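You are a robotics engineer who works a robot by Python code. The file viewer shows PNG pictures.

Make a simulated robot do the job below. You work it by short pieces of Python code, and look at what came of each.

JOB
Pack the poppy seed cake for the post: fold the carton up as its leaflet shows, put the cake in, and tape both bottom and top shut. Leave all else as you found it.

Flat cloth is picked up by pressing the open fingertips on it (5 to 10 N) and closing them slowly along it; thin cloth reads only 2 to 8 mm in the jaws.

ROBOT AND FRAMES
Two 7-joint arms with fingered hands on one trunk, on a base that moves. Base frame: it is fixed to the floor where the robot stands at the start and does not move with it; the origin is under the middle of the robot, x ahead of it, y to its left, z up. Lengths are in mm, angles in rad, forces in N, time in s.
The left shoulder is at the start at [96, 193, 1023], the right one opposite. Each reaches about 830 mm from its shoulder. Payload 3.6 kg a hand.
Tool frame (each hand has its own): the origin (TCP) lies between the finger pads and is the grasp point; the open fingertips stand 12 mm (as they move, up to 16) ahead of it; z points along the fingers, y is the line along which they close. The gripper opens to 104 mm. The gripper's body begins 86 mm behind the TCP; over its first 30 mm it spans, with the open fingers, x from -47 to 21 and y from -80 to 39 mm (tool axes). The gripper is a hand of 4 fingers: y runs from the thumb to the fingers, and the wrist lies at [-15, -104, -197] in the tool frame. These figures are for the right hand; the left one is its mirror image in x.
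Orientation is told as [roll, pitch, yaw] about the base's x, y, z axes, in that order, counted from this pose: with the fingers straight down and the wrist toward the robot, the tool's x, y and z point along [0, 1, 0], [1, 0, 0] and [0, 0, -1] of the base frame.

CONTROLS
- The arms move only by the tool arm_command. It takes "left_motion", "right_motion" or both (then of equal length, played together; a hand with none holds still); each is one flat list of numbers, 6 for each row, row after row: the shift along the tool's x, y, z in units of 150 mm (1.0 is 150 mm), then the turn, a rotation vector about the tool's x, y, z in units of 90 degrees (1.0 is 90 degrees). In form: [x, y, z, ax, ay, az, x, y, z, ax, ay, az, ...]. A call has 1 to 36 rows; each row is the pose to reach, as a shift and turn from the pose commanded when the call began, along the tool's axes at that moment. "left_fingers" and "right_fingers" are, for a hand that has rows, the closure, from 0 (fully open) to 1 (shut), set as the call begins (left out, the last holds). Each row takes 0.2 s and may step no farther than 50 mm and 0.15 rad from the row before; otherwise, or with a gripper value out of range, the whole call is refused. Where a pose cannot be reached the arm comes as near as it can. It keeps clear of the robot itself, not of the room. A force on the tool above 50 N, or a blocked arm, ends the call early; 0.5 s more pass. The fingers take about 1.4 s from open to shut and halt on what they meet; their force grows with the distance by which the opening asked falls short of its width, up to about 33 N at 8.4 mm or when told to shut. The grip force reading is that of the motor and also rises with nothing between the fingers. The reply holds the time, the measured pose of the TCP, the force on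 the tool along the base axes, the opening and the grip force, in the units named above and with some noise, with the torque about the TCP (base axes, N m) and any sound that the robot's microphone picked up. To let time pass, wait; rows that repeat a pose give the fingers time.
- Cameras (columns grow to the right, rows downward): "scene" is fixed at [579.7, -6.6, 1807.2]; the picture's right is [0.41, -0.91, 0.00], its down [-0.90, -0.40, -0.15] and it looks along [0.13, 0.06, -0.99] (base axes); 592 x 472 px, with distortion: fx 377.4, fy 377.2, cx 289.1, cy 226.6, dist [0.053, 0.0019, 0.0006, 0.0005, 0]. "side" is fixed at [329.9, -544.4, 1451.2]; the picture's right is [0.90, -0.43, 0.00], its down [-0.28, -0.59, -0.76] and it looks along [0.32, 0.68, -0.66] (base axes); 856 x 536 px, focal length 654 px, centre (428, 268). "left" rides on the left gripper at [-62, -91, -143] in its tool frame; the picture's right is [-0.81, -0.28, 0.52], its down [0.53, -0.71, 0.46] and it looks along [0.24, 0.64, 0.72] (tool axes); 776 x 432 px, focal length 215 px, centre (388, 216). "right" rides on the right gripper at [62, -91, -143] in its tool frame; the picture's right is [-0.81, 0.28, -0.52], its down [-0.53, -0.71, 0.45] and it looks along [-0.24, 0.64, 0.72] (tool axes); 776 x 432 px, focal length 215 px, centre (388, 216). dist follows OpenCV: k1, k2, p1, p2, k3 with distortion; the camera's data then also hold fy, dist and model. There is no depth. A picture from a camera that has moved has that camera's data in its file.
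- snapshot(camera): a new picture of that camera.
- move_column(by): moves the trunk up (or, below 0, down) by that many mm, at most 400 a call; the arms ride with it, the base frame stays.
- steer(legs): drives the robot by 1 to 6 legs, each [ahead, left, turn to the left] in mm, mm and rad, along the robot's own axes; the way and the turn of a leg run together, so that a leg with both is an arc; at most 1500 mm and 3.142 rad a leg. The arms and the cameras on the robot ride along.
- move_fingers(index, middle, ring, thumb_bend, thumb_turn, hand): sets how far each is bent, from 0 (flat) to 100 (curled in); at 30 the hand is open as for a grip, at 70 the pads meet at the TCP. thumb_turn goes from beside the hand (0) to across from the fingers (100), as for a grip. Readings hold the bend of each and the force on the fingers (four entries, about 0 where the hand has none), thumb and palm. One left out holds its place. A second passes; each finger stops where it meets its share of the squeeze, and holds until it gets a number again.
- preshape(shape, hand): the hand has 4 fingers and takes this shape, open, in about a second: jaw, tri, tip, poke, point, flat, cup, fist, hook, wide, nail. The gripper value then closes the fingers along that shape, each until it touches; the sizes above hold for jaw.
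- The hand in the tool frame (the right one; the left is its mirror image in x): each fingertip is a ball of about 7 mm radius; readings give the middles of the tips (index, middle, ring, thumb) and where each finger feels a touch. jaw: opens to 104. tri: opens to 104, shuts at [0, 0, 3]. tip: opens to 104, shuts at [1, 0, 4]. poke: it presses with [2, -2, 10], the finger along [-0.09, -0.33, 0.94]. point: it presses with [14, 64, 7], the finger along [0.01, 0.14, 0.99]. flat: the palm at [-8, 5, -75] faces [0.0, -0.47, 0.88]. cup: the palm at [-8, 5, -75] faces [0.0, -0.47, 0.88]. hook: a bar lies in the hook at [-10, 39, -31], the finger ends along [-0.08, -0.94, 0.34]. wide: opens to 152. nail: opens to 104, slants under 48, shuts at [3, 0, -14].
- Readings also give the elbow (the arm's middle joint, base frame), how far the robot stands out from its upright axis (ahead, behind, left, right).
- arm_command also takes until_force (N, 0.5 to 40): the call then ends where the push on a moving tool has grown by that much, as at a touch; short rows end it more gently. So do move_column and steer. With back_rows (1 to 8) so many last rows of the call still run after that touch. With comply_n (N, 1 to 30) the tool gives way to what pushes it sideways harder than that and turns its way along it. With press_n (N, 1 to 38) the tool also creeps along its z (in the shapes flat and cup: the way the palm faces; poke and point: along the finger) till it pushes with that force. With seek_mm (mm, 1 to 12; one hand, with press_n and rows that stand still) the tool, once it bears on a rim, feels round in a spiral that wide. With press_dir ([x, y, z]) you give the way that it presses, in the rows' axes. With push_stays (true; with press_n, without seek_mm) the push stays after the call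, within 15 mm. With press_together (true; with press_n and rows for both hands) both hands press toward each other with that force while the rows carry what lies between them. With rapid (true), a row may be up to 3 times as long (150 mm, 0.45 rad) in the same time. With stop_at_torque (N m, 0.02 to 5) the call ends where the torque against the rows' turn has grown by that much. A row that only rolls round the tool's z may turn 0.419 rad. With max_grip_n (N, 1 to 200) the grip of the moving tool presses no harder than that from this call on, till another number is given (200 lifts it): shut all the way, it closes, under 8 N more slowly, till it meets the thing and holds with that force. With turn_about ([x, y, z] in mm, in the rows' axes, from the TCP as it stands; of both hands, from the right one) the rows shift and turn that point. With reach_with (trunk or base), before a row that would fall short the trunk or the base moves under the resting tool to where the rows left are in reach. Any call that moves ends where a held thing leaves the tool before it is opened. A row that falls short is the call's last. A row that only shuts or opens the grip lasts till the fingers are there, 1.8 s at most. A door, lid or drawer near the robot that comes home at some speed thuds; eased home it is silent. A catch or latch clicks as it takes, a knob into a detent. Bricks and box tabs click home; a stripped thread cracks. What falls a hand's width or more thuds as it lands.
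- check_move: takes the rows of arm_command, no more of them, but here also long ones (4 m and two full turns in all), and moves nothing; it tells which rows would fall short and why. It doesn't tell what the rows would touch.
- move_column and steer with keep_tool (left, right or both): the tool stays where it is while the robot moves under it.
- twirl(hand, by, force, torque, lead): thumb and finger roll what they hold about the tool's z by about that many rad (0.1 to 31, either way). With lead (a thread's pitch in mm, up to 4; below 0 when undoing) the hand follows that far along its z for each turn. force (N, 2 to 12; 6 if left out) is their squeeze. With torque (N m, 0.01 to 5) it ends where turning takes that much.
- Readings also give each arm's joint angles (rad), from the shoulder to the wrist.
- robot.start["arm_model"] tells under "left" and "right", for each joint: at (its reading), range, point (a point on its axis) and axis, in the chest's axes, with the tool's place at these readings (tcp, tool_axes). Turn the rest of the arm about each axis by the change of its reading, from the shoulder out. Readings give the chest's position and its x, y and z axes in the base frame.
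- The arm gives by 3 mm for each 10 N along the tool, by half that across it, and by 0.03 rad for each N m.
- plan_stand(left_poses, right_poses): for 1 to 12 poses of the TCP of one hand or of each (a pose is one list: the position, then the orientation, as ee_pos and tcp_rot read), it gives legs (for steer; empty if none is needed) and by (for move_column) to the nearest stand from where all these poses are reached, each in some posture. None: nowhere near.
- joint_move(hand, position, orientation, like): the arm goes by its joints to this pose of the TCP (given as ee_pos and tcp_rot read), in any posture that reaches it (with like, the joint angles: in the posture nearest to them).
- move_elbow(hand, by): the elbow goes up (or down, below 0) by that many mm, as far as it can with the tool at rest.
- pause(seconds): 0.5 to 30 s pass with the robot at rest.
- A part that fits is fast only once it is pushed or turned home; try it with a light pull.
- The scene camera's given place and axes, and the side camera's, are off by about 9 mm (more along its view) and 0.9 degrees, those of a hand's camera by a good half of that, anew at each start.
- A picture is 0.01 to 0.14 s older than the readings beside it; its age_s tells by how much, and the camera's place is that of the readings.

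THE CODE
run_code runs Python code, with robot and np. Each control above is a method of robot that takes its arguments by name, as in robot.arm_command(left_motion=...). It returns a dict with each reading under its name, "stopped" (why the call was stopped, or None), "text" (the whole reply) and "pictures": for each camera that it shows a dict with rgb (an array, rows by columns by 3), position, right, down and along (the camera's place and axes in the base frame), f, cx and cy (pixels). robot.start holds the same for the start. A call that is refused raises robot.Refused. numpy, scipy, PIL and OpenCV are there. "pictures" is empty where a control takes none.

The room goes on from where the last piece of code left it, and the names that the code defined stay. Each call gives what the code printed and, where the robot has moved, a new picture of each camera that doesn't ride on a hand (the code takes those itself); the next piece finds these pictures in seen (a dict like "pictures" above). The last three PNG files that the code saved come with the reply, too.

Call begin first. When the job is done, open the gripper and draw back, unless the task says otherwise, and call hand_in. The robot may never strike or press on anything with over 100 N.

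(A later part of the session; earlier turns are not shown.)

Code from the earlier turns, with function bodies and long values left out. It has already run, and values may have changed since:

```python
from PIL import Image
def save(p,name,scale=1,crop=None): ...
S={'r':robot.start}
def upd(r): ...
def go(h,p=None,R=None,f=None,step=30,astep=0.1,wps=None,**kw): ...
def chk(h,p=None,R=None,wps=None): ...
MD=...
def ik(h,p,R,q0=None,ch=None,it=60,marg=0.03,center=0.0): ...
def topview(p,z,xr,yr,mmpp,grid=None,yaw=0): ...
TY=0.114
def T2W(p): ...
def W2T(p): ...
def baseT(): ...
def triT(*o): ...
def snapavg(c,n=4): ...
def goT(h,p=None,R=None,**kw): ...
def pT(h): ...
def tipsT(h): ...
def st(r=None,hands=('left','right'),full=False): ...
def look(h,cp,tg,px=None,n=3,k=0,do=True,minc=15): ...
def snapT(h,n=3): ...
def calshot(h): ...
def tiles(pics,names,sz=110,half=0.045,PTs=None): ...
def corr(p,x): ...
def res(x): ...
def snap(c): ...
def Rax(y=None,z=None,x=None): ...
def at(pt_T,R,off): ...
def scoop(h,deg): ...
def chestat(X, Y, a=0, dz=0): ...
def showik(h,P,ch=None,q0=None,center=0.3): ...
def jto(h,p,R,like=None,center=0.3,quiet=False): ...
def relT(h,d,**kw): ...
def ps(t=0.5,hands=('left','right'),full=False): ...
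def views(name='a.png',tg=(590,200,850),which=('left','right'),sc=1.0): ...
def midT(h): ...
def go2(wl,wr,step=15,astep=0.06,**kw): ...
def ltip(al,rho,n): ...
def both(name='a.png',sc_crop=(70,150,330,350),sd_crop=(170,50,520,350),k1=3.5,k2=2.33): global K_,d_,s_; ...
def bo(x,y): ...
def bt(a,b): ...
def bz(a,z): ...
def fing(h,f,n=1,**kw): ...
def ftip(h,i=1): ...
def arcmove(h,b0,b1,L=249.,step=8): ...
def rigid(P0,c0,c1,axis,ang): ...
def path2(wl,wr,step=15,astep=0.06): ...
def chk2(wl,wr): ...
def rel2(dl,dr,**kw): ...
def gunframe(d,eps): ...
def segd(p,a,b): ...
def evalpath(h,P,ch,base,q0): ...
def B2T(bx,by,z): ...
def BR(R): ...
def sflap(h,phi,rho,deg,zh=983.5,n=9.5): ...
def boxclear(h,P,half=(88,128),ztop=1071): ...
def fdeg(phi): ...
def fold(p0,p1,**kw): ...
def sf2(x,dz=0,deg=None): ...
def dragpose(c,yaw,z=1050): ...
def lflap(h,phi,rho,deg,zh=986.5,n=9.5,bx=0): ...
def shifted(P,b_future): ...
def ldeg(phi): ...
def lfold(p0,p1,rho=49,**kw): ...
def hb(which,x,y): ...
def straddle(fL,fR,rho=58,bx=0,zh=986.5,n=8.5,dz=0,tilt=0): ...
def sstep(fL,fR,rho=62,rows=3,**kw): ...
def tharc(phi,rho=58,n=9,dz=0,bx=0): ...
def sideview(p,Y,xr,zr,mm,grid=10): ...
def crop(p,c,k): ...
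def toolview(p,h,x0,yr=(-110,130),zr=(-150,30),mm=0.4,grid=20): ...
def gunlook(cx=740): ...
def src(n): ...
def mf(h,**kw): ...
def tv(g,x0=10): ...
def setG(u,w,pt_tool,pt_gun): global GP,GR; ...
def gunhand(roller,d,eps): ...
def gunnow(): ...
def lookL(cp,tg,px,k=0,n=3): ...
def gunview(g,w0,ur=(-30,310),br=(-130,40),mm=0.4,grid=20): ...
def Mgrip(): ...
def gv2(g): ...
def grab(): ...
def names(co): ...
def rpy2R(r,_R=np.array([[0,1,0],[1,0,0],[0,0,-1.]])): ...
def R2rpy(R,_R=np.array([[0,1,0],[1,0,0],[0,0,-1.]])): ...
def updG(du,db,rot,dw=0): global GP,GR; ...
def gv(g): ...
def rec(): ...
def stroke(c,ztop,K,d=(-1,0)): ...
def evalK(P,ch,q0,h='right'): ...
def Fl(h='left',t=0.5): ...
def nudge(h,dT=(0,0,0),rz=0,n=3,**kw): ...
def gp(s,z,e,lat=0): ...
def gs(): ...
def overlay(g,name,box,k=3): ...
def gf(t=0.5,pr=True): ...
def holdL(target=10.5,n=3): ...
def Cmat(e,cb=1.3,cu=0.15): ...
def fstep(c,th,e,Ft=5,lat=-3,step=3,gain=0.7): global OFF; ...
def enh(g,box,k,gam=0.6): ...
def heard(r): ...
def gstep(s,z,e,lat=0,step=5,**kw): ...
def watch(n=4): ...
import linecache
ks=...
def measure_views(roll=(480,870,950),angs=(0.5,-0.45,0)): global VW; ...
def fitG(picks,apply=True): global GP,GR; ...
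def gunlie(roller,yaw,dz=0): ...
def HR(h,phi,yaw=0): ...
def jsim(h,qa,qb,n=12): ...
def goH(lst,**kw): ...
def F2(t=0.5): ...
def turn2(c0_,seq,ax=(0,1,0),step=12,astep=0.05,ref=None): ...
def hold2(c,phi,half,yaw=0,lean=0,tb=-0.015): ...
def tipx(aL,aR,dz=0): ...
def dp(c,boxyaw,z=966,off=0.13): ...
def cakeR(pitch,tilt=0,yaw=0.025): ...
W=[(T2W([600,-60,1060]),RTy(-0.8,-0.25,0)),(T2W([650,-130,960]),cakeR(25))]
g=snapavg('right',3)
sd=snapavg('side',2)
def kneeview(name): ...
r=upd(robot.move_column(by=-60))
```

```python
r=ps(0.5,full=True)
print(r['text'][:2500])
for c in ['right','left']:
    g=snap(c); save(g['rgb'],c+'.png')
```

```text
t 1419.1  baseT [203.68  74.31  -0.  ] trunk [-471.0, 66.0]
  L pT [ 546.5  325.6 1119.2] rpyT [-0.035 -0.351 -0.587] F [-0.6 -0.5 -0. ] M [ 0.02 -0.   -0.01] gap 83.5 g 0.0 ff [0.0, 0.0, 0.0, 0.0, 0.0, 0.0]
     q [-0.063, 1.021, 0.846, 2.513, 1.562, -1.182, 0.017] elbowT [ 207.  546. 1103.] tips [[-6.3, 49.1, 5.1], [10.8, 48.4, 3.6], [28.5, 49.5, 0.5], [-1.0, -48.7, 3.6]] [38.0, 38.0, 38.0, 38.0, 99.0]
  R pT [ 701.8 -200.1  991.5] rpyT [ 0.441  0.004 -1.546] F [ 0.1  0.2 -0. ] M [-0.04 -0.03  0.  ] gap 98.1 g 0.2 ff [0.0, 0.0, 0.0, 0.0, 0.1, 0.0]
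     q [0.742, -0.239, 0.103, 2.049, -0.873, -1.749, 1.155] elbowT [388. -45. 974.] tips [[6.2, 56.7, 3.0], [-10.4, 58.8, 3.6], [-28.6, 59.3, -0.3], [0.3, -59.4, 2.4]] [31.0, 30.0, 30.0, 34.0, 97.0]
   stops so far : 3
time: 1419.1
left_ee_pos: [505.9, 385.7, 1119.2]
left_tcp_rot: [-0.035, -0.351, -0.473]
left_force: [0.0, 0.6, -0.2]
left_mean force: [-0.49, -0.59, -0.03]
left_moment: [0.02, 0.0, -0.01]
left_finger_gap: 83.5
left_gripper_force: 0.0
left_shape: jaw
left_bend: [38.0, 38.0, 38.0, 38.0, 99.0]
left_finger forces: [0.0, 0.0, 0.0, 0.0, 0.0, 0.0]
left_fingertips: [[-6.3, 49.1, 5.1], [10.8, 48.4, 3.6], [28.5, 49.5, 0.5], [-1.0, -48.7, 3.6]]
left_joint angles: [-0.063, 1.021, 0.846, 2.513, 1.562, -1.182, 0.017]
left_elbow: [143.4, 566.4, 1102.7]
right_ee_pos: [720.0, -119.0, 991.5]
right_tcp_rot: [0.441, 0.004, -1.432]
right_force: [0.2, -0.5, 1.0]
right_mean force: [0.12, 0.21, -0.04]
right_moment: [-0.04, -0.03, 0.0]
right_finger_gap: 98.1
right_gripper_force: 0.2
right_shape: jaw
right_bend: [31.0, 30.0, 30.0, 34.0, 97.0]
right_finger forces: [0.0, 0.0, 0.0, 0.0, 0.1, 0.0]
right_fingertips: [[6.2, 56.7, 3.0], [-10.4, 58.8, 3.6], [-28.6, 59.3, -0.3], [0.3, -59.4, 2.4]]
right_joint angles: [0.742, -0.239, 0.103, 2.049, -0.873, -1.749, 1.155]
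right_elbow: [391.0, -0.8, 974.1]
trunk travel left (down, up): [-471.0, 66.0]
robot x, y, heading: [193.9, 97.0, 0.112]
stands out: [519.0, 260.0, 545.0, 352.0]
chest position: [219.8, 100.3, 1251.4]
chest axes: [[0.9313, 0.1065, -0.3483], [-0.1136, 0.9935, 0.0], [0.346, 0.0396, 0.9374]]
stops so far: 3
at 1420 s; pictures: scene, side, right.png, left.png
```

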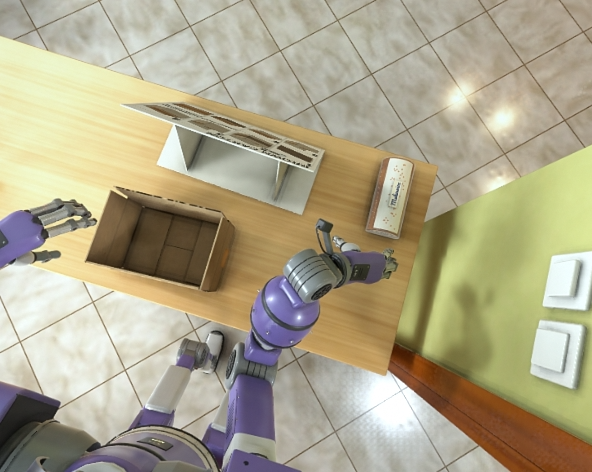

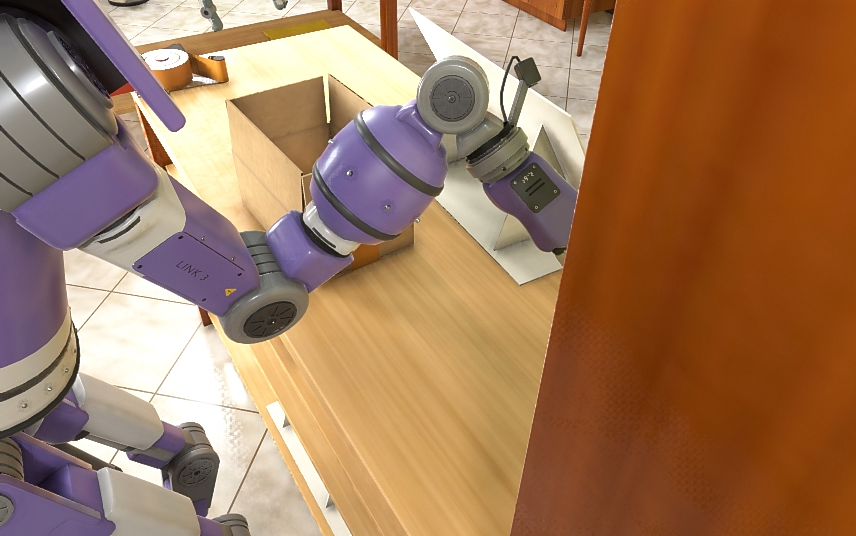

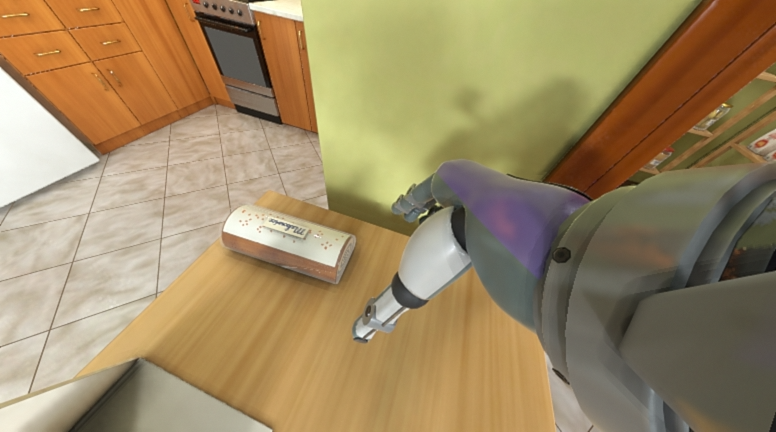

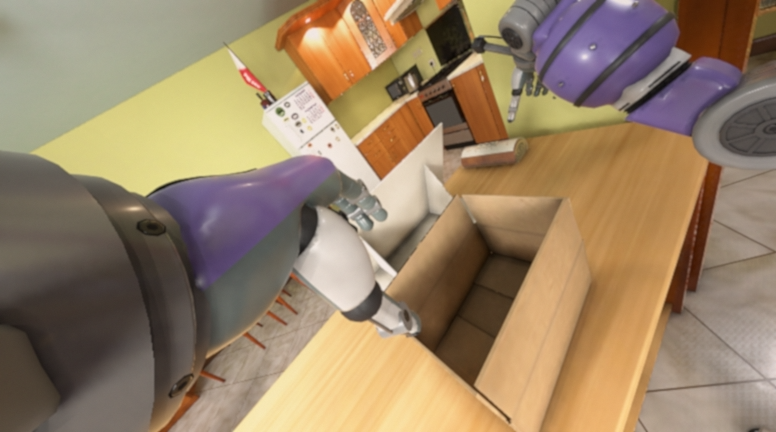

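```python
print(MD['right']['rg'])
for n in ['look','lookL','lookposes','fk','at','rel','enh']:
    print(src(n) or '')
H90=np.pi/2
print('yaw here'); q=showik('right',[(T2W([620,-60,1040]),cakeR(15,8,y)) for y in (0,0.4,0.8,1.2,H90)])
for bx,by,dz in [(130,234,0),(100,234,0),(130,330,0),(60,234,0),(204,74,60)]:
    print('base',bx,by,dz); showik('right',[(T2W([593,234,z]),cakeR(15,10,H90+0.04)) for z in (1050,940,826)],chestat(bx,by,0,dz),q)
```

```text
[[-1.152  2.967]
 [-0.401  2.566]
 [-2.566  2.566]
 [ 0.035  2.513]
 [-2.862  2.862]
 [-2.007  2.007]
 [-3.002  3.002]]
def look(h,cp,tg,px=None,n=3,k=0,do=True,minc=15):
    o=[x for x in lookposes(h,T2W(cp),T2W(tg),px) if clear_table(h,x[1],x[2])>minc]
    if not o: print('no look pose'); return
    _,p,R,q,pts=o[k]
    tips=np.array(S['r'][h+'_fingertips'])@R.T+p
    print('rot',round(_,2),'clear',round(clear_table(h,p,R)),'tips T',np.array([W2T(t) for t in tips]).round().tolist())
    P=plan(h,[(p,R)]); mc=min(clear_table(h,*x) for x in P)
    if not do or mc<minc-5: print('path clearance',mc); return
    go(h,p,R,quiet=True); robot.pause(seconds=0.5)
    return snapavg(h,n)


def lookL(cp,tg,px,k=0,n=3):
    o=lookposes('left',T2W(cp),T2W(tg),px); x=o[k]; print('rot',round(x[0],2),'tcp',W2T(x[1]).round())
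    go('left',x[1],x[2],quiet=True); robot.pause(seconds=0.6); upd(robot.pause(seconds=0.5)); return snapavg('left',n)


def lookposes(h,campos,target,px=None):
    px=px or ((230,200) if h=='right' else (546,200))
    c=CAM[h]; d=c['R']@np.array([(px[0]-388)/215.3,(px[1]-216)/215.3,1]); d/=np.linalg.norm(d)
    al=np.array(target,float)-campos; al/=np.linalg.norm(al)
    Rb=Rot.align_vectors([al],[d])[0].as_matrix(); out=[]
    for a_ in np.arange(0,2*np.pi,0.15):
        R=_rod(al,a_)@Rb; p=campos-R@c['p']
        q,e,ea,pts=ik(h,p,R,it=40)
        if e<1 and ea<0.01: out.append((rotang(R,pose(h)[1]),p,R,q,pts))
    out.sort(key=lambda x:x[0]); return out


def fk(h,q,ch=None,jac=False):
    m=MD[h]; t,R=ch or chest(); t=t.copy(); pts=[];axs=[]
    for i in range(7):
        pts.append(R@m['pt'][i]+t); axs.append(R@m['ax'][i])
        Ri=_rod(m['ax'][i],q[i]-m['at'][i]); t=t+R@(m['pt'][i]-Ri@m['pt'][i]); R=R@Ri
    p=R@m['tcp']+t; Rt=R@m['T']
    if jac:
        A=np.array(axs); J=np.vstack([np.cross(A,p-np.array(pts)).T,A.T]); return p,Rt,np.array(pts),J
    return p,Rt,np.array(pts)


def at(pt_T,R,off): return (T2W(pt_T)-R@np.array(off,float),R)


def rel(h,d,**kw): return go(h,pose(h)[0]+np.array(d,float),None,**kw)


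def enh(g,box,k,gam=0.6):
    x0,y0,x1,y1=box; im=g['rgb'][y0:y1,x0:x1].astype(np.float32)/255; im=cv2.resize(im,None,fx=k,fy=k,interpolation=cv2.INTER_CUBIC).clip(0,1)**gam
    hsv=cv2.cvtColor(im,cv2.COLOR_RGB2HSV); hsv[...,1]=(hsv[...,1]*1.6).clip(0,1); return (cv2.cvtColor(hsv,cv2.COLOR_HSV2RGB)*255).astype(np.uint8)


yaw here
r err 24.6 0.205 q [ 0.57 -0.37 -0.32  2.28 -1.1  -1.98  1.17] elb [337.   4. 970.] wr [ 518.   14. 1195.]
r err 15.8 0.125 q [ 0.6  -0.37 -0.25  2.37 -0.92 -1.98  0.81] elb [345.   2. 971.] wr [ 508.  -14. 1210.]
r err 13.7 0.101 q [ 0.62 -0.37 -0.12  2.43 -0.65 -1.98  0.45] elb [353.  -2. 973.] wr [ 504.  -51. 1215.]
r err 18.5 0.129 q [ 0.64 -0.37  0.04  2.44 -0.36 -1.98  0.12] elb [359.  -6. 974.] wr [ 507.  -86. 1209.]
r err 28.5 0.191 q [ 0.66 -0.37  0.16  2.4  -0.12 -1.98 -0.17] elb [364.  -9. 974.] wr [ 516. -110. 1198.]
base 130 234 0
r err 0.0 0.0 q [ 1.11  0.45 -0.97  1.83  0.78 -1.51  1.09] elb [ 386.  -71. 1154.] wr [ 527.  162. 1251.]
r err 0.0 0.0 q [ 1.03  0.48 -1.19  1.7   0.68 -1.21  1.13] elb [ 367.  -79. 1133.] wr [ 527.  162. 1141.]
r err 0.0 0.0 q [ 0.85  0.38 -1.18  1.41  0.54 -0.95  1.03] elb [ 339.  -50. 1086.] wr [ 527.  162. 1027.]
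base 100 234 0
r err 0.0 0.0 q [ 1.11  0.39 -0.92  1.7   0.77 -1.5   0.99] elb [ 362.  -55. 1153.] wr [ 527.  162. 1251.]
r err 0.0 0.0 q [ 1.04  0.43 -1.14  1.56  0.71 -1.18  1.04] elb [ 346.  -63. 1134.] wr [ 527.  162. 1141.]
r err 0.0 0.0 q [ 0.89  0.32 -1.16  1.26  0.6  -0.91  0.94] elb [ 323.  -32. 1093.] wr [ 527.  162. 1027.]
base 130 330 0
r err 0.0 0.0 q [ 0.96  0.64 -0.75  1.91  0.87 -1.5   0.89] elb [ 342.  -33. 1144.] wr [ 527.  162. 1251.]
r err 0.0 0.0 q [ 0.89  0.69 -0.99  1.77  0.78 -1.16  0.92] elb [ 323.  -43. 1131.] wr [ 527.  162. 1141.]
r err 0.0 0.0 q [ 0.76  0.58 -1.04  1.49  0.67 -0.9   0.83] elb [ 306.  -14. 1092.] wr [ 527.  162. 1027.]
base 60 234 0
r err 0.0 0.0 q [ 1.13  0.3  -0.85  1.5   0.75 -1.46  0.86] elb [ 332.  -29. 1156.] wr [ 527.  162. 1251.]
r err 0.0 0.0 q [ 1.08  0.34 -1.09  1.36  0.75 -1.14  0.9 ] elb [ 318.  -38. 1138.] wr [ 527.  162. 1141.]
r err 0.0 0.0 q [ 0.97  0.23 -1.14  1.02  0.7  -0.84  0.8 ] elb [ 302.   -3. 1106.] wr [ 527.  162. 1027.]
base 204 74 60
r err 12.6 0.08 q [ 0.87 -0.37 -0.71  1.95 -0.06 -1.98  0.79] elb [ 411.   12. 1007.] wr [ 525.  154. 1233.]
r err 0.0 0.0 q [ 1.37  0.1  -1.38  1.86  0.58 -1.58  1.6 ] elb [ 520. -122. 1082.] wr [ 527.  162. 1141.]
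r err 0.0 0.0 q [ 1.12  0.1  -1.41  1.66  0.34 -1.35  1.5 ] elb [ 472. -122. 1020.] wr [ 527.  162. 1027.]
at 1420 s; pictures: none, as the robot has not moved
```

```python
W=[(T2W([690,-170,950]),cakeR(20,0,0.3)),(T2W([660,-130,920]),cakeR(12,0,0.9)),(T2W([650,-100,900]),cakeR(5,0,H90))]
showik('right',W)
print(chk('right',wps=W)[:500])
```

```text
r err 0.0 0.0 q [ 0.61 -0.1  -0.01  2.09 -0.63 -1.76  1.09] elb [354. -86. 951.] wr [ 581.  -94. 1130.]
r err 0.0 0.0 q [ 0.48  0.15 -0.12  2.2  -0.17 -1.71  0.82] elb [ 314. -162.  941.] wr [ 544. -109. 1110.]
r err 0.0 0.0 q [ 0.58  0.67 -0.44  2.17  0.4  -1.42  0.72] elb [ 330. -302. 1004.] wr [ 546. -132. 1095.]
every row is in reach
right fingertips at the last pose, as now bent (base frame): [[713.0, -13.0, 897.0], [717.0, -30.0, 895.0], [720.0, -47.0, 897.0], [598.0, -33.0, 898.0]]
at 1422 s; pictures: scene, side
```

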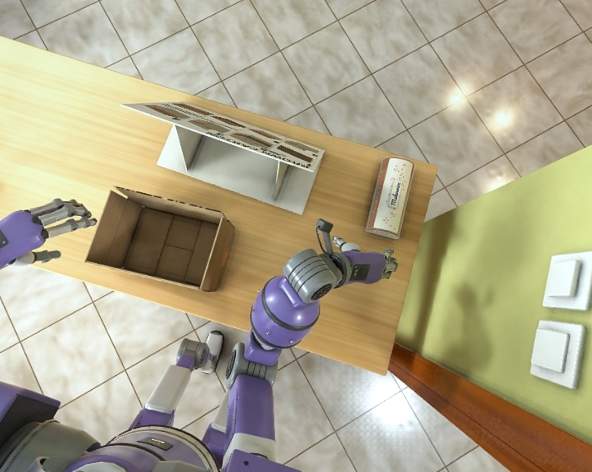

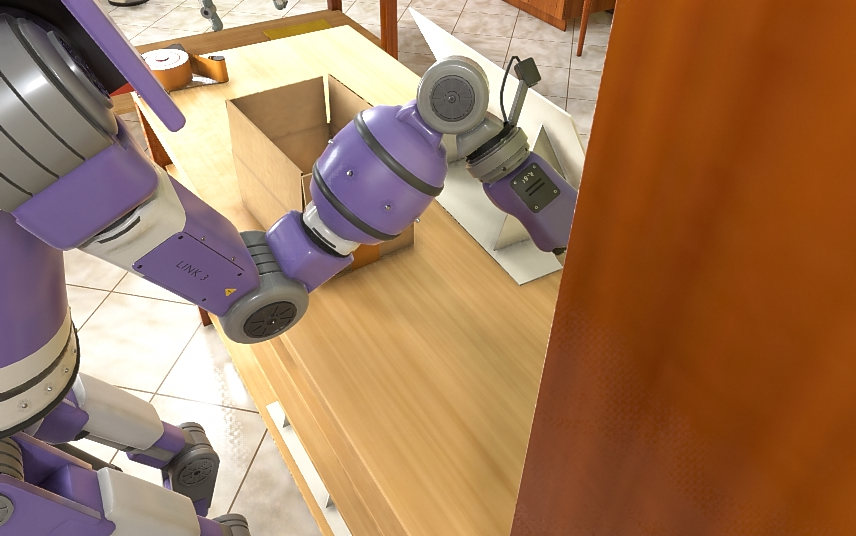

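```python
W=[(T2W([690,-160,950]),cakeR(20,0,0.3)),(T2W([665,-110,920]),cakeR(12,0,0.9)),(T2W([660,-85,910]),cakeR(8,0,1.25)),(T2W([655,-60,900]),cakeR(5,0,H90))]
for w in W:
    r=go('right',*w,quiet=True); e=W2T(r['right_elbow']); print(pT('right').round(),e.round(),r['stopped'])
    if r['stopped'] or e[1]<-270: break
ps(0.6,['right'],True)
g=snapavg('left',4); save(g,'left.png',3,(380,0,680,240))
print(W2T(g['position']).round())
save(toolview(g,'right',-10,(-200,120),(-260,30),0.4),'tv.png')
```

```text
[ 690. -163.  950.] [355. -97. 950.] None
[ 664. -108.  922.] [ 327. -180.  946.] None
[662. -85. 909.] [ 328. -207.  952.] None
[654. -60. 897.] [ 331. -221.  958.] None
t 1430.2  baseT [203.68  74.31  -0.  ] trunk [-471.0, 66.0]
  R pT [653.9 -60.  897.4] rpyT [ 0.086 -0.007 -0.009] F [-0.1  0.2 -0.1] M [-0.   -0.01  0.  ] gap 98.1 g 0.1 ff [0.1, 0.0, 0.0, 0.0, 0.1, 0.0]
     q [0.532, 0.372, -0.354, 2.155, 0.199, -1.543, 0.546] elbowT [ 331. -221.  958.] tips [[6.2, 56.7, 3.0], [-10.4, 58.8, 3.6], [-28.6, 59.3, -0.3], [0.3, -59.4, 2.4]] [31.0, 30.0, 30.0, 34.0, 97.0]
   stops so far : 3
[ 404.  352. 1221.]
at 1431 s; pictures: scene, side, left.png, tv.png
```

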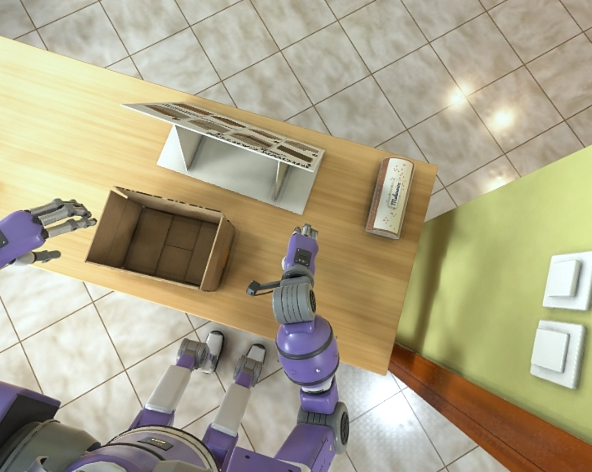

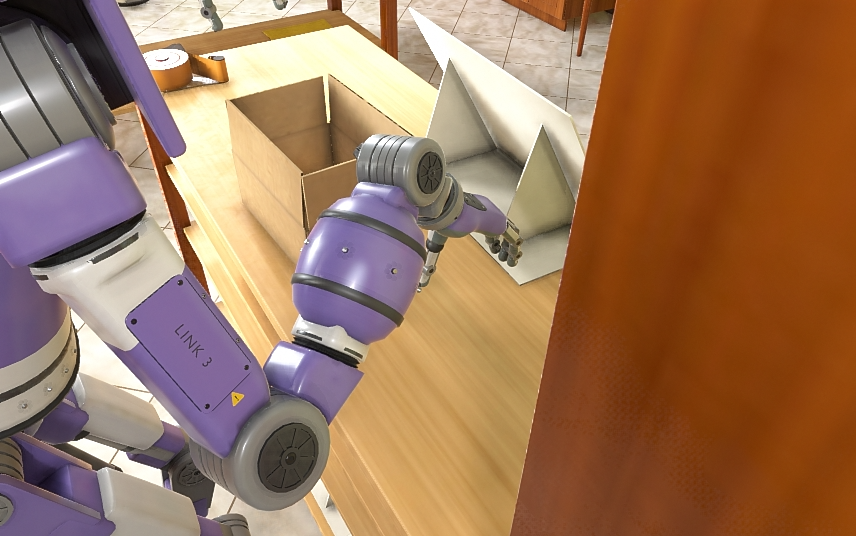

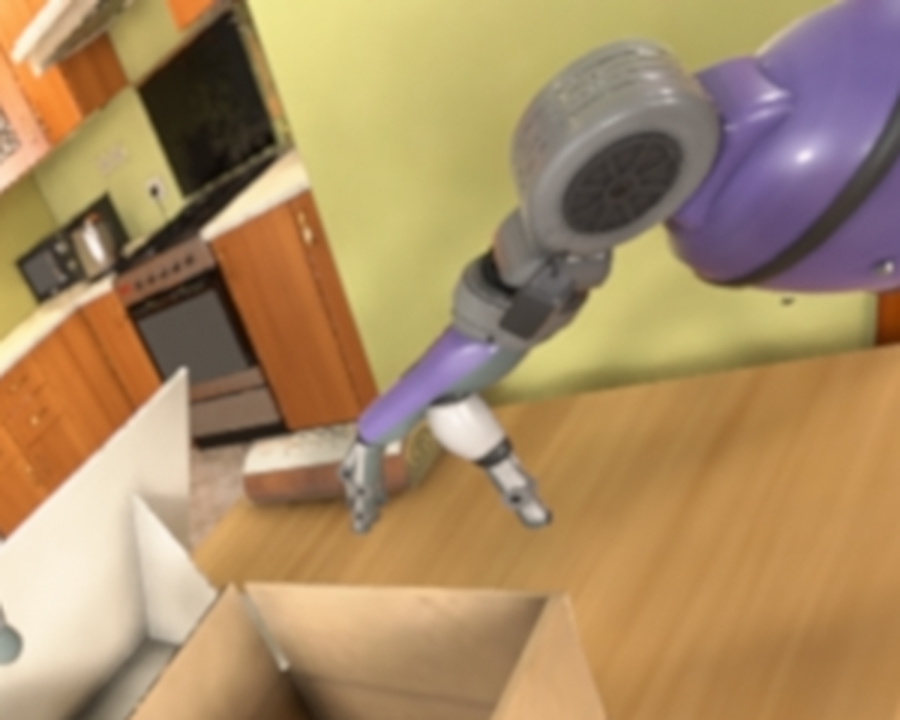

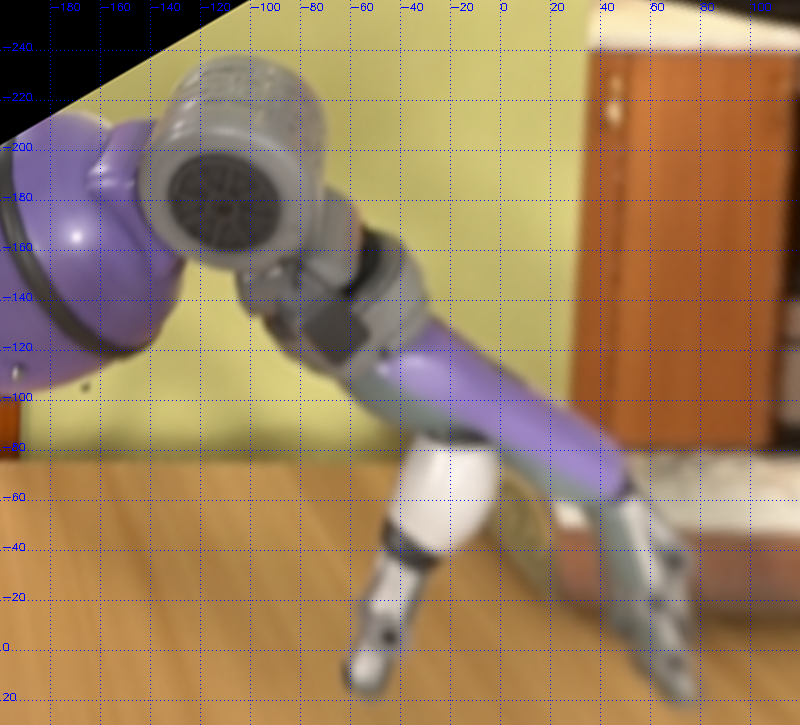

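```python
qc=np.array([1.35,0.07,-0.13,0.98,-0.51,-1.58,1.62])
for bx,by,a,dz in [(204,74,0,60),(204,74,0,100),(204,74,0,140),(204,74,0,180),(204,30,0,140),(204,0,0,140),(204,-40,0,140),(204,30,-0.2,140),(204,30,-0.2,100)]:
    for pit in (0,8,15):
        q,e,ea,pts=ik('right',T2W([880,-271,823]),cakeR(pit,10),qc,chestat(bx,by,a,dz),center=0.3)
        print((bx,by,a,dz),pit,round(e,1),round(ea,3),q.round(2),'elb',W2T(pts[3]).round(),'wr',W2T(pts[5]).round())
g=snapavg('right',3); save(g,'right.png')
```

```text
(204, 74, 0, 60) 0 41.5 0.054 [ 1.4   0.14 -0.01  0.38 -0.38 -1.33  1.5 ] elb [ 534. -162. 1115.] wr [ 813. -200. 1048.]
(204, 74, 0, 60) 8 21.2 0.026 [ 1.38  0.14  0.    0.38 -0.39 -1.21  1.56] elb [ 531. -163. 1110.] wr [ 809. -203. 1037.]
(204, 74, 0, 60) 15 1.4 0.006 [ 1.45  0.15 -0.12  0.19 -0.32 -1.02  1.68] elb [ 540. -163. 1129.] wr [ 806. -204. 1024.]
(204, 74, 0, 100) 0 20.0 0.028 [ 1.55  0.15 -0.03  0.38 -0.37 -1.41  1.47] elb [ 555. -163. 1090.] wr [ 838. -201. 1040.]
(204, 74, 0, 100) 8 0.0 0.0 [ 1.52  0.16 -0.05  0.42 -0.34 -1.32  1.53] elb [ 551. -166. 1080.] wr [ 834. -204. 1031.]
(204, 74, 0, 100) 15 0.0 0.0 [ 1.32  0.17 -0.02  0.78 -0.32 -1.36  1.53] elb [ 521. -170. 1026.] wr [ 809. -204. 1024.]
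(204, 74, 0, 140) 0 1.3 0.007 [ 1.78  0.14 -0.04  0.19 -0.39 -1.4   1.48] elb [ 580. -162. 1094.] wr [ 860. -203. 1036.]
(204, 74, 0, 140) 8 0.0 0.0 [ 1.48  0.14  0.05  0.77 -0.4  -1.54  1.41] elb [ 548. -163. 1008.] wr [ 834. -204. 1031.]
(204, 74, 0, 140) 15 0.0 0.0 [ 1.35  0.14  0.06  0.99 -0.37 -1.52  1.43] elb [ 526. -165.  974.] wr [ 809. -204. 1024.]
(204, 74, 0, 180) 0 0.0 0.0 [ 1.71  0.13  0.07  0.55 -0.48 -1.62  1.35] elb [ 577. -160. 1022.] wr [ 863. -203. 1035.]
(204, 74, 0, 180) 8 0.0 0.0 [ 1.53  0.09  0.16  0.9  -0.52 -1.64  1.3 ] elb [ 556. -152.  970.] wr [ 834. -204. 1031.]
(204, 74, 0, 180) 15 0.0 0.0 [ 1.41  0.1   0.15  1.1  -0.46 -1.61  1.33] elb [ 537. -153.  940.] wr [ 809. -204. 1024.]
(204, 30, 0, 140) 0 0.0 0.0 [ 1.71  0.08 -0.06  0.34 -0.38 -1.51  1.51] elb [ 577. -185. 1072.] wr [ 863. -203. 1035.]
(204, 30, 0, 140) 8 0.0 0.0 [ 1.46  0.07  0.01  0.82 -0.42 -1.6   1.47] elb [ 547. -186. 1000.] wr [ 834. -204. 1031.]
(204, 30, 0, 140) 15 0.0 0.0 [ 1.34  0.08  0.    1.03 -0.4  -1.57  1.49] elb [ 525. -189.  969.] wr [ 809. -204. 1024.]
(204, 0, 0, 140) 0 0.0 0.0 [ 1.69  0.03 -0.09  0.39 -0.38 -1.56  1.55] elb [ 575. -201. 1065.] wr [ 863. -203. 1035.]
(204, 0, 0, 140) 8 0.0 0.0 [ 1.46  0.04 -0.04  0.84 -0.42 -1.63  1.52] elb [ 546. -203.  999.] wr [ 834. -204. 1031.]
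(204, 0, 0, 140) 15 0.0 0.0 [ 1.33  0.05 -0.04  1.04 -0.4  -1.6   1.54] elb [ 525. -206.  967.] wr [ 809. -204. 1024.]
(204, -40, 0, 140) 0 0.0 0.0 [ 1.7  -0.02 -0.14  0.37 -0.35 -1.58  1.62] elb [ 576. -221. 1068.] wr [ 863. -203. 1035.]
(204, -40, 0, 140) 8 0.0 0.0 [ 1.46 -0.01 -0.11  0.83 -0.39 -1.66  1.6 ] elb [ 547. -227. 1000.] wr [ 834. -203. 1031.]
(204, -40, 0, 140) 15 0.0 0.0 [ 1.34  0.01 -0.12  1.04 -0.39 -1.64  1.62] elb [ 526. -231.  968.] wr [ 809. -204. 1024.]
(204, 30, -0.2, 140) 0 31.0 0.039 [ 1.7  -0.12 -0.15  0.38 -0.36 -1.51  1.53] elb [ 536. -191. 1069.] wr [ 824. -202. 1040.]
(204, 30, -0.2, 140) 8 8.1 0.011 [ 1.71 -0.1  -0.27  0.34 -0.26 -1.39  1.62] elb [ 537. -194. 1070.] wr [ 824. -204. 1032.]
(204, 30, -0.2, 140) 15 0.0 0.0 [ 1.57 -0.02 -0.42  0.63 -0.13 -1.43  1.69] elb [ 519. -212. 1028.] wr [ 809. -204. 1024.]
(204, 30, -0.2, 100) 0 47.2 0.057 [ 1.56 -0.12 -0.13  0.38 -0.39 -1.43  1.55] elb [ 520. -189. 1093.] wr [ 805. -203. 1046.]
(204, 30, -0.2, 100) 8 25.9 0.029 [ 1.55 -0.11 -0.17  0.38 -0.36 -1.32  1.62] elb [ 518. -191. 1088.] wr [ 803. -205. 1037.]
(204, 30, -0.2, 100) 15 6.2 0.009 [ 1.57 -0.1  -0.27  0.31 -0.29 -1.19  1.72] elb [ 520. -192. 1093.] wr [ 801. -205. 1026.]
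at 1433 s; pictures: right.png
```

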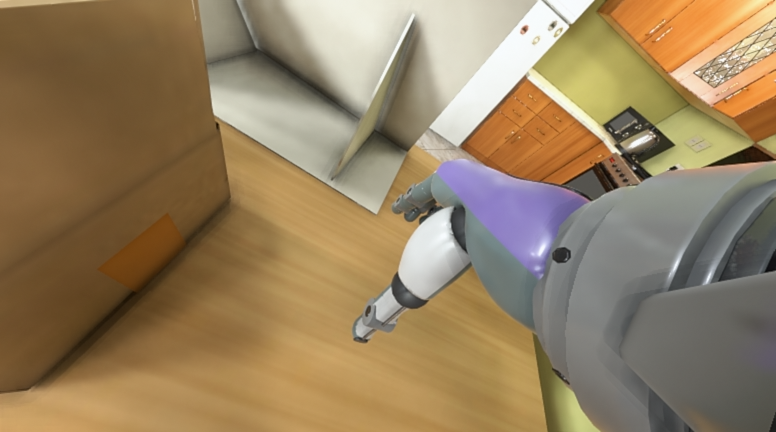

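```python
W=[(T2W([665,-110,920]),cakeR(12,0,0.9)),(T2W([700,-170,945]),cakeR(18,5,0.3)),(T2W([740,-230,950]),cakeR(18,10))]
r=go('right',wps=W,quiet=True); print(pT('right').round(),W2T(r['right_elbow']).round(),r['stopped'])
print(chk('left',T2W([500,480,1190]))[:300])
r=goT('left',[500,480,1190])
r=upd(robot.move_column(by=-40,keep_tool='both')); st(r,full=True)
```

```text
[ 739. -229.  951.] [ 421. -170.  985.] None
every row is in reach
left fingertips at the last pose, as now bent (base frame): [[482.0, 507.0, 1204.0], [489.0, 523.0, 1203.0], [497.0, 538.0, 1206.0], [403.0, 555.0, 1171.0]]
t 1440.0  baseT [203.59  74.42  -0.  ] trunk [-471.0, 66.0]
  L pT [ 499.5  481.9 1190.3] rpyT [-0.037 -0.352 -0.589] F [ 1.  -0.6  1. ] M [-0.01  0.04  0.  ] gap 83.5 g 0.1 ff [0.0, 0.0, 0.0, 0.0, 0.0, 0.1]
   stops so far : 3
t 1441.4  baseT [203.68  74.31  -0.  ] trunk [-431.0, 106.0]
  L pT [ 499.   482.2 1190.6] rpyT [-0.036 -0.348 -0.587] F [ 0.5  0.6 -0.5] M [-0.04 -0.01 -0.02] gap 83.5 g 0.0 ff [0.0, 0.1, 0.0, 0.0, 0.0, 0.0]
     q [0.038, 1.112, 1.424, 2.016, 2.018, -1.691, -0.276] elbowT [ 223.  558. 1094.] tips [[-6.3, 49.1, 5.1], [10.8, 48.4, 3.6], [28.5, 49.5, 0.5], [-1.0, -48.7, 3.6]] [38.0, 38.0, 38.0, 38.0, 99.0]
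  R pT [ 740.5 -228.8  952.1] rpyT [ 0.319  0.169 -1.487] F [ 0.9 -0.  -1.1] M [0.02 0.01 0.03] gap 98.1 g 0.2 ff [0.0, 0.1, 0.0, 0.0, 0.0, 0.0]
     q [0.995, 0.049, 0.106, 1.892, -0.478, -2.014, 1.194] elbowT [ 450. -138.  948.] tips [[6.2, 56.7, 3.0], [-10.4, 58.8, 3.6], [-28.6, 59.3, -0.3], [0.3, -59.4, 2.4]] [31.0, 30.0, 30.0, 34.0, 97.0]
   stops so far : 3
at 1441 s; pictures: scene, side
```

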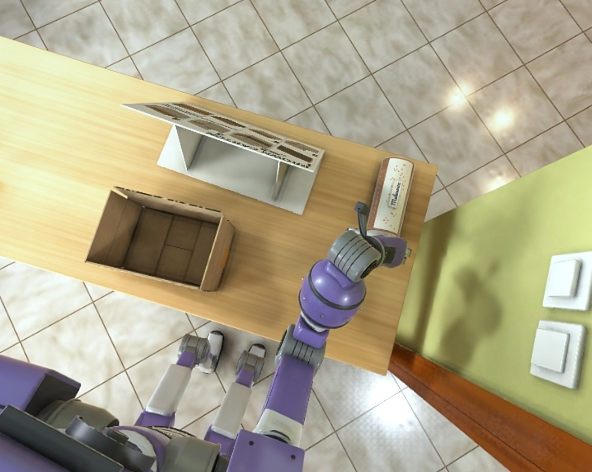

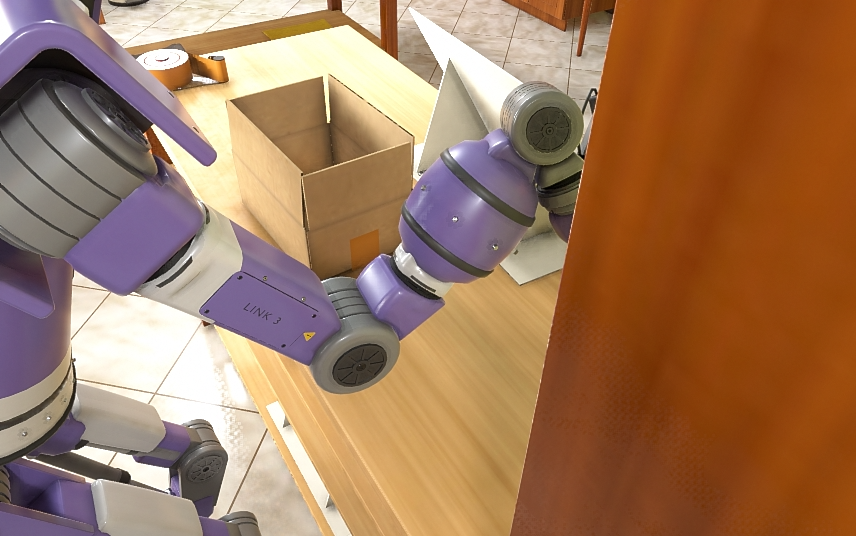

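```python
r=goT('right',[830,-262,905],cakeR(14,10),step=20,quiet=True); print(pT('right').round(),W2T(r['right_elbow']).round(),r['stopped'])
r=upd(robot.move_column(by=-25,keep_tool='both')); 
ps(0.6,['right'],True)
gA=snapavg('right',4); save(gA,'right.png',2,(150,80,600,400))
print(W2T(gA['position']).round(1))
save(topview(gA,800,(740,1030),(-380,-170),0.35,grid=20,yaw=TY),'tv.png')
```

```text
[ 829. -260.  903.] [ 496. -149.  995.] None
t 1446.9  baseT [203.68  74.31  -0.  ] trunk [-406.0, 131.0]
  R pT [ 827.2 -261.7  902.5] rpyT [ 0.246  0.172 -1.504] F [-0.  -0.3  0. ] M [ 0.02  0.02 -0.01] gap 98.1 g 0.0 ff [0.1, 0.0, 0.0, 0.0, 0.0, 0.0]
     q [1.258, 0.098, 0.124, 1.365, -0.449, -1.794, 1.265] elbowT [ 507. -154.  973.] tips [[6.2, 56.7, 3.0], [-10.4, 58.8, 3.6], [-28.6, 59.3, -0.3], [0.3, -59.4, 2.4]] [31.0, 30.0, 30.0, 34.0, 97.0]
   stops so far : 3
[ 850.1 -191.4 1077.8]
at 1447 s; pictures: scene, side, right.png, tv.png
```

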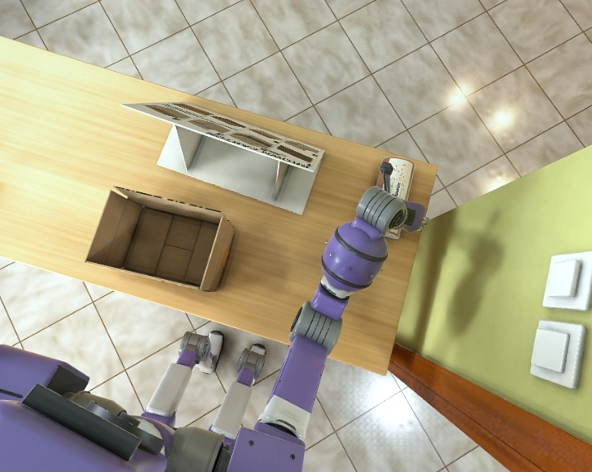

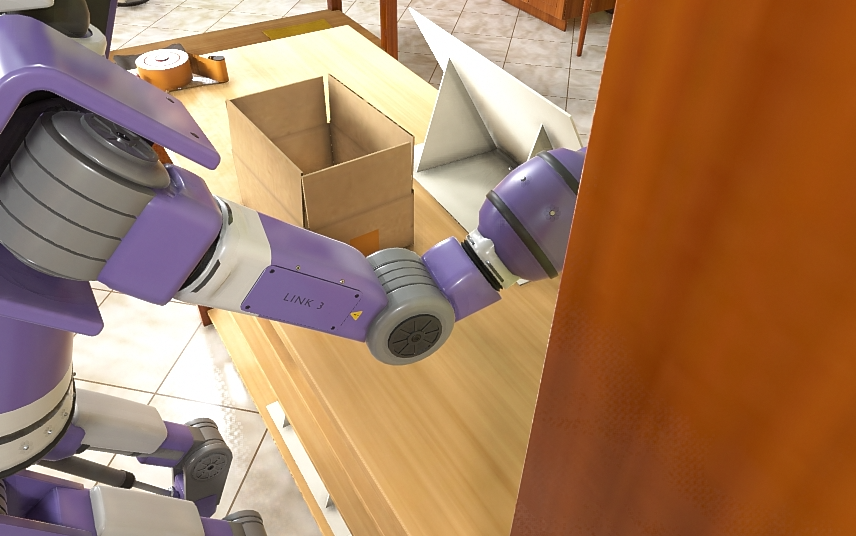

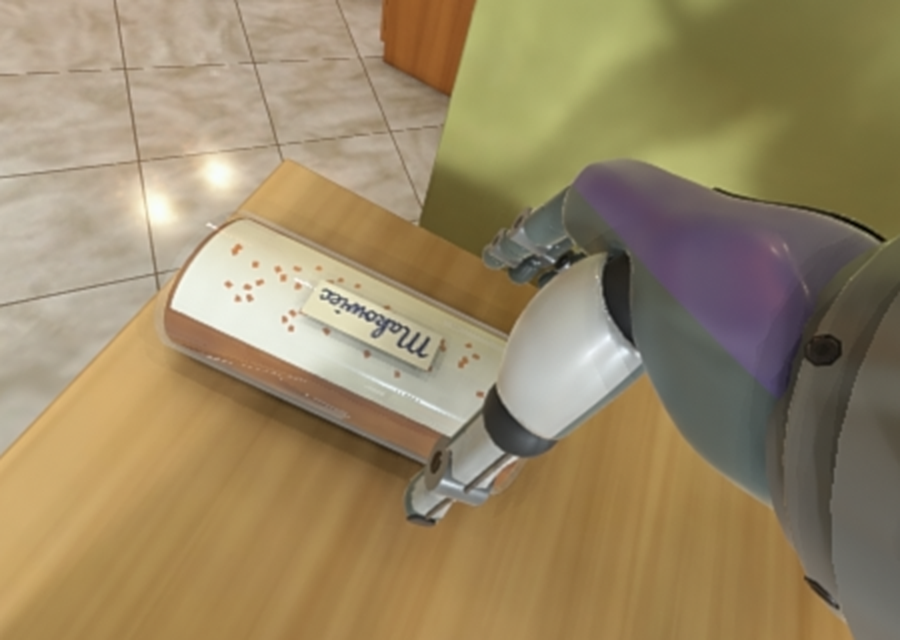

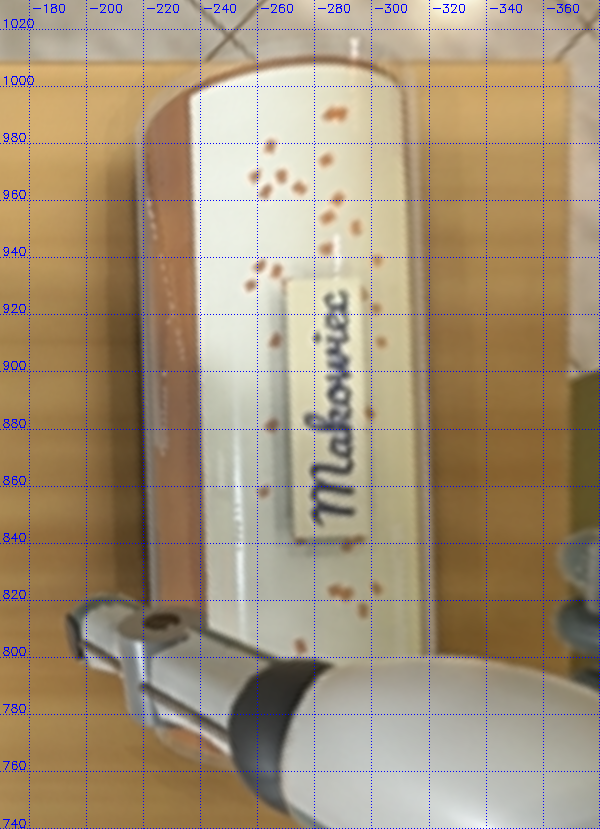

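```python
mf('right',index=24,middle=24,ring=24,thumb_bend=26,thumb_turn=100)
RC=cakeR(9,8,0.028)
print(chk('right',wps=[(T2W([880,-266,880]),RC),(T2W([884,-266,826]),RC)])[:400])
r=goT('right',[878,-266,880],RC,step=15,quiet=True)
ps(0.6,['right'],True); print(tipsT('right').round(1))
gB=snapavg('right',4); save(gB,'right.png',2,(150,80,600,400))
print(W2T(gB['position']).round(1))
save(np.hstack([topview(g,860,(760,1000),(-330,-200),0.3,grid=20,yaw=TY) for g in (gA,gB)]),'tv.png')
```

```text
bend [24.0, 24.0, 24.0, 23.0, 97.0] ff [0.1, 0.0, 0.0, 0.0, 0.0, 0.0] tips [[6.4, 66.6, -0.8], [-11.0, 69.3, 2.0], [-27.9, 68.0, -1.6], [-1.2, -63.2, 0.1]] F [0.1 0.1 0.1] M [-0.02, 0.01, 0.02] None
every row is in reach
right fingertips at the last pose, as now bent (base frame): [[927.0, -228.0, 820.0], [910.0, -232.0, 814.0], [893.0, -235.0, 815.0], [899.0, -102.0, 835.0]]
t 1452.1  baseT [203.68  74.31  -0.  ] trunk [-406.0, 131.0]
  R pT [ 876.4 -266.7  881.2] rpyT [ 0.16   0.13  -1.516] F [ 0.3 -0.1  0.3] M [ 0.01 -0.04 -0.04] gap 115.4 g 0.0 ff [0.0, 0.1, 0.0, 0.0, 0.1, 0.1]
     q [1.475, 0.103, 0.08, 0.869, -0.49, -1.613, 1.361] elbowT [ 544. -153. 1028.] tips [[6.4, 66.6, -0.8], [-11.0, 69.3, 2.0], [-27.9, 68.0, -1.6], [-1.2, -63.2, 0.1]] [24.0, 24.0, 24.0, 22.0, 97.0]
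   stops so far : 3
[[ 886.3 -332.6  874.4]
 [ 869.7 -335.4  868.5]
 [ 852.4 -335.2  869.5]
 [ 871.8 -204.2  889.1]]
[ 912.5 -189.1 1049.6]
at 1452 s; pictures: scene, side, right.png, tv.png
```

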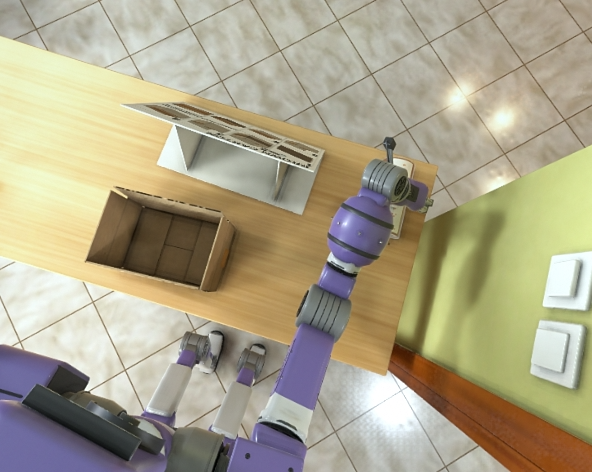

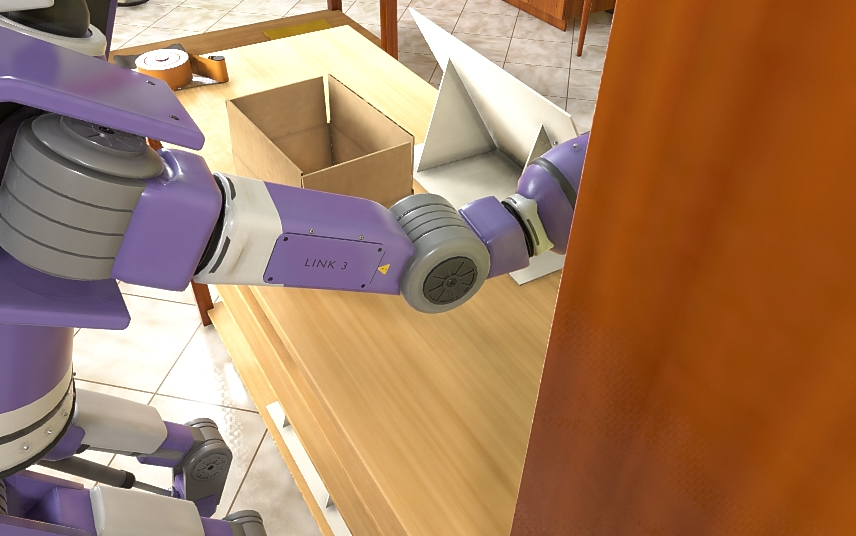

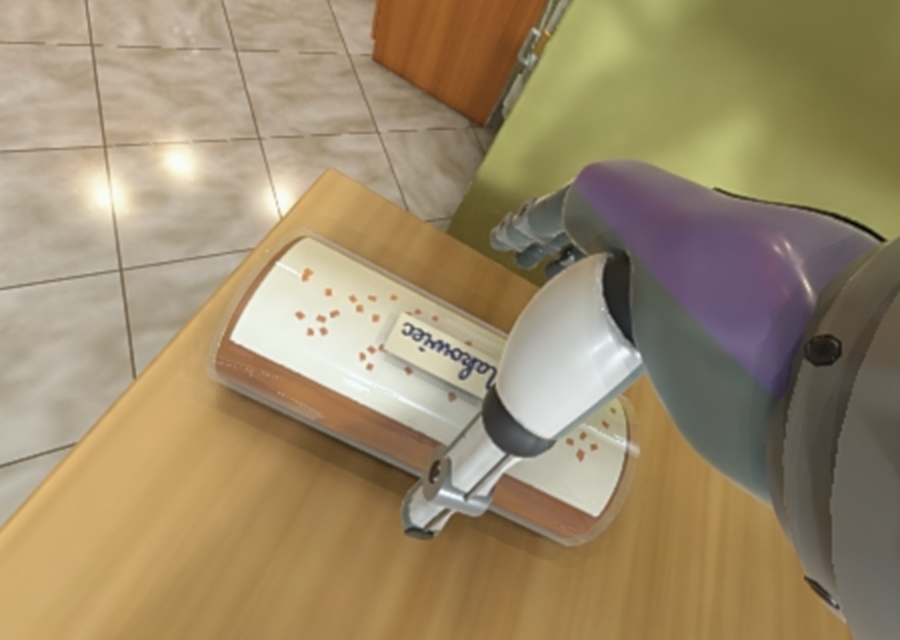

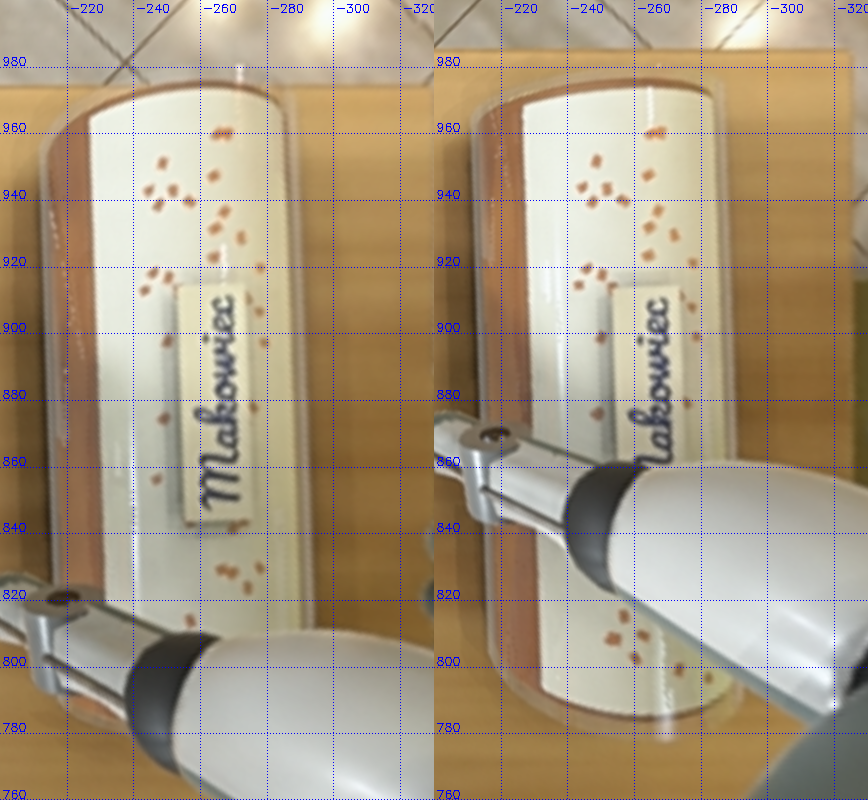

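```python
r=goT('right',[885,-265,845],RC,step=12,quiet=True,until_force=4); print(r['stopped'],pT('right').round(1))
if not r['stopped']:
    r=goT('right',[885,-265,826],RC,step=5,quiet=True,until_force=3); print(r['stopped'],pT('right').round(1))
ps(0.5,['right']); print(tipsT('right').round(1))
if not r['stopped']:
    r=fing('right',1.0,3,max_grip_n=6); ps(0.6,['right'],True); print(tipsT('right').round(1)); print(r.get('right_touch'))
g=snapavg('right',3); save(g,'right.png',2,(150,80,600,400))
```

```text
None [ 887.1 -264.5  845.4]
None [ 884.9 -265.3  826.2]
t 1455.8  baseT [203.68  74.31  -0.  ] trunk [-406.0, 131.0]
  R pT [ 884.9 -265.5  826.5] rpyT [ 0.157  0.141 -1.523] F [0.1 0.1 0.1] M [ 0.01  0.03 -0.03] gap 115.4 g 0.1 ff [0.1, 0.0, 0.0, 0.2, 0.1, 0.0]
   stops so far : 3
[[ 894.3 -331.3  818.9]
 [ 877.7 -334.   813.1]
 [ 860.4 -333.7  814.2]
 [ 880.8 -203.   835.1]]
t 1458.2  baseT [203.68  74.31  -0.  ] trunk [-406.0, 131.0]
  R pT [ 885.  -265.6  826.6] rpyT [ 0.157  0.143 -1.523] F [ 0.3 -0.9  0.2] M [ 0.04 -0.    0.03] gap 78.4 g 6.2 ff [2.9, 1.4, 1.1, 0.0, 4.8, 0.0]
     q [1.501, 0.103, 0.084, 0.632, -0.494, -1.431, 1.466] elbowT [ 549. -156. 1036.] tips [[5.8, 47.8, 5.0], [-10.7, 48.9, 3.3], [-26.4, 47.6, 1.0], [0.2, -45.0, 3.6]] [39.0, 38.0, 39.0, 41.0, 99.0]
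   right_touch : [[6.3, 43.6, 5.1], [-10.7, 43.6, 5.1], [-28.1, 43.5, 1.5], [-0.7, -38.9, 4.0]]
   stops so far : 3
[[ 893.8 -312.   815.8]
 [ 877.3 -313.7  814.7]
 [ 861.4 -313.2  814.8]
 [ 883.6 -220.6  829.5]]
[[5.9, 42.6, 5.1], [-11.1, 42.9, 6.0], [-27.5, 43.3, 2.5], [0.9, -38.7, 3.3]]
at 1458 s; pictures: scene, side, right.png
```

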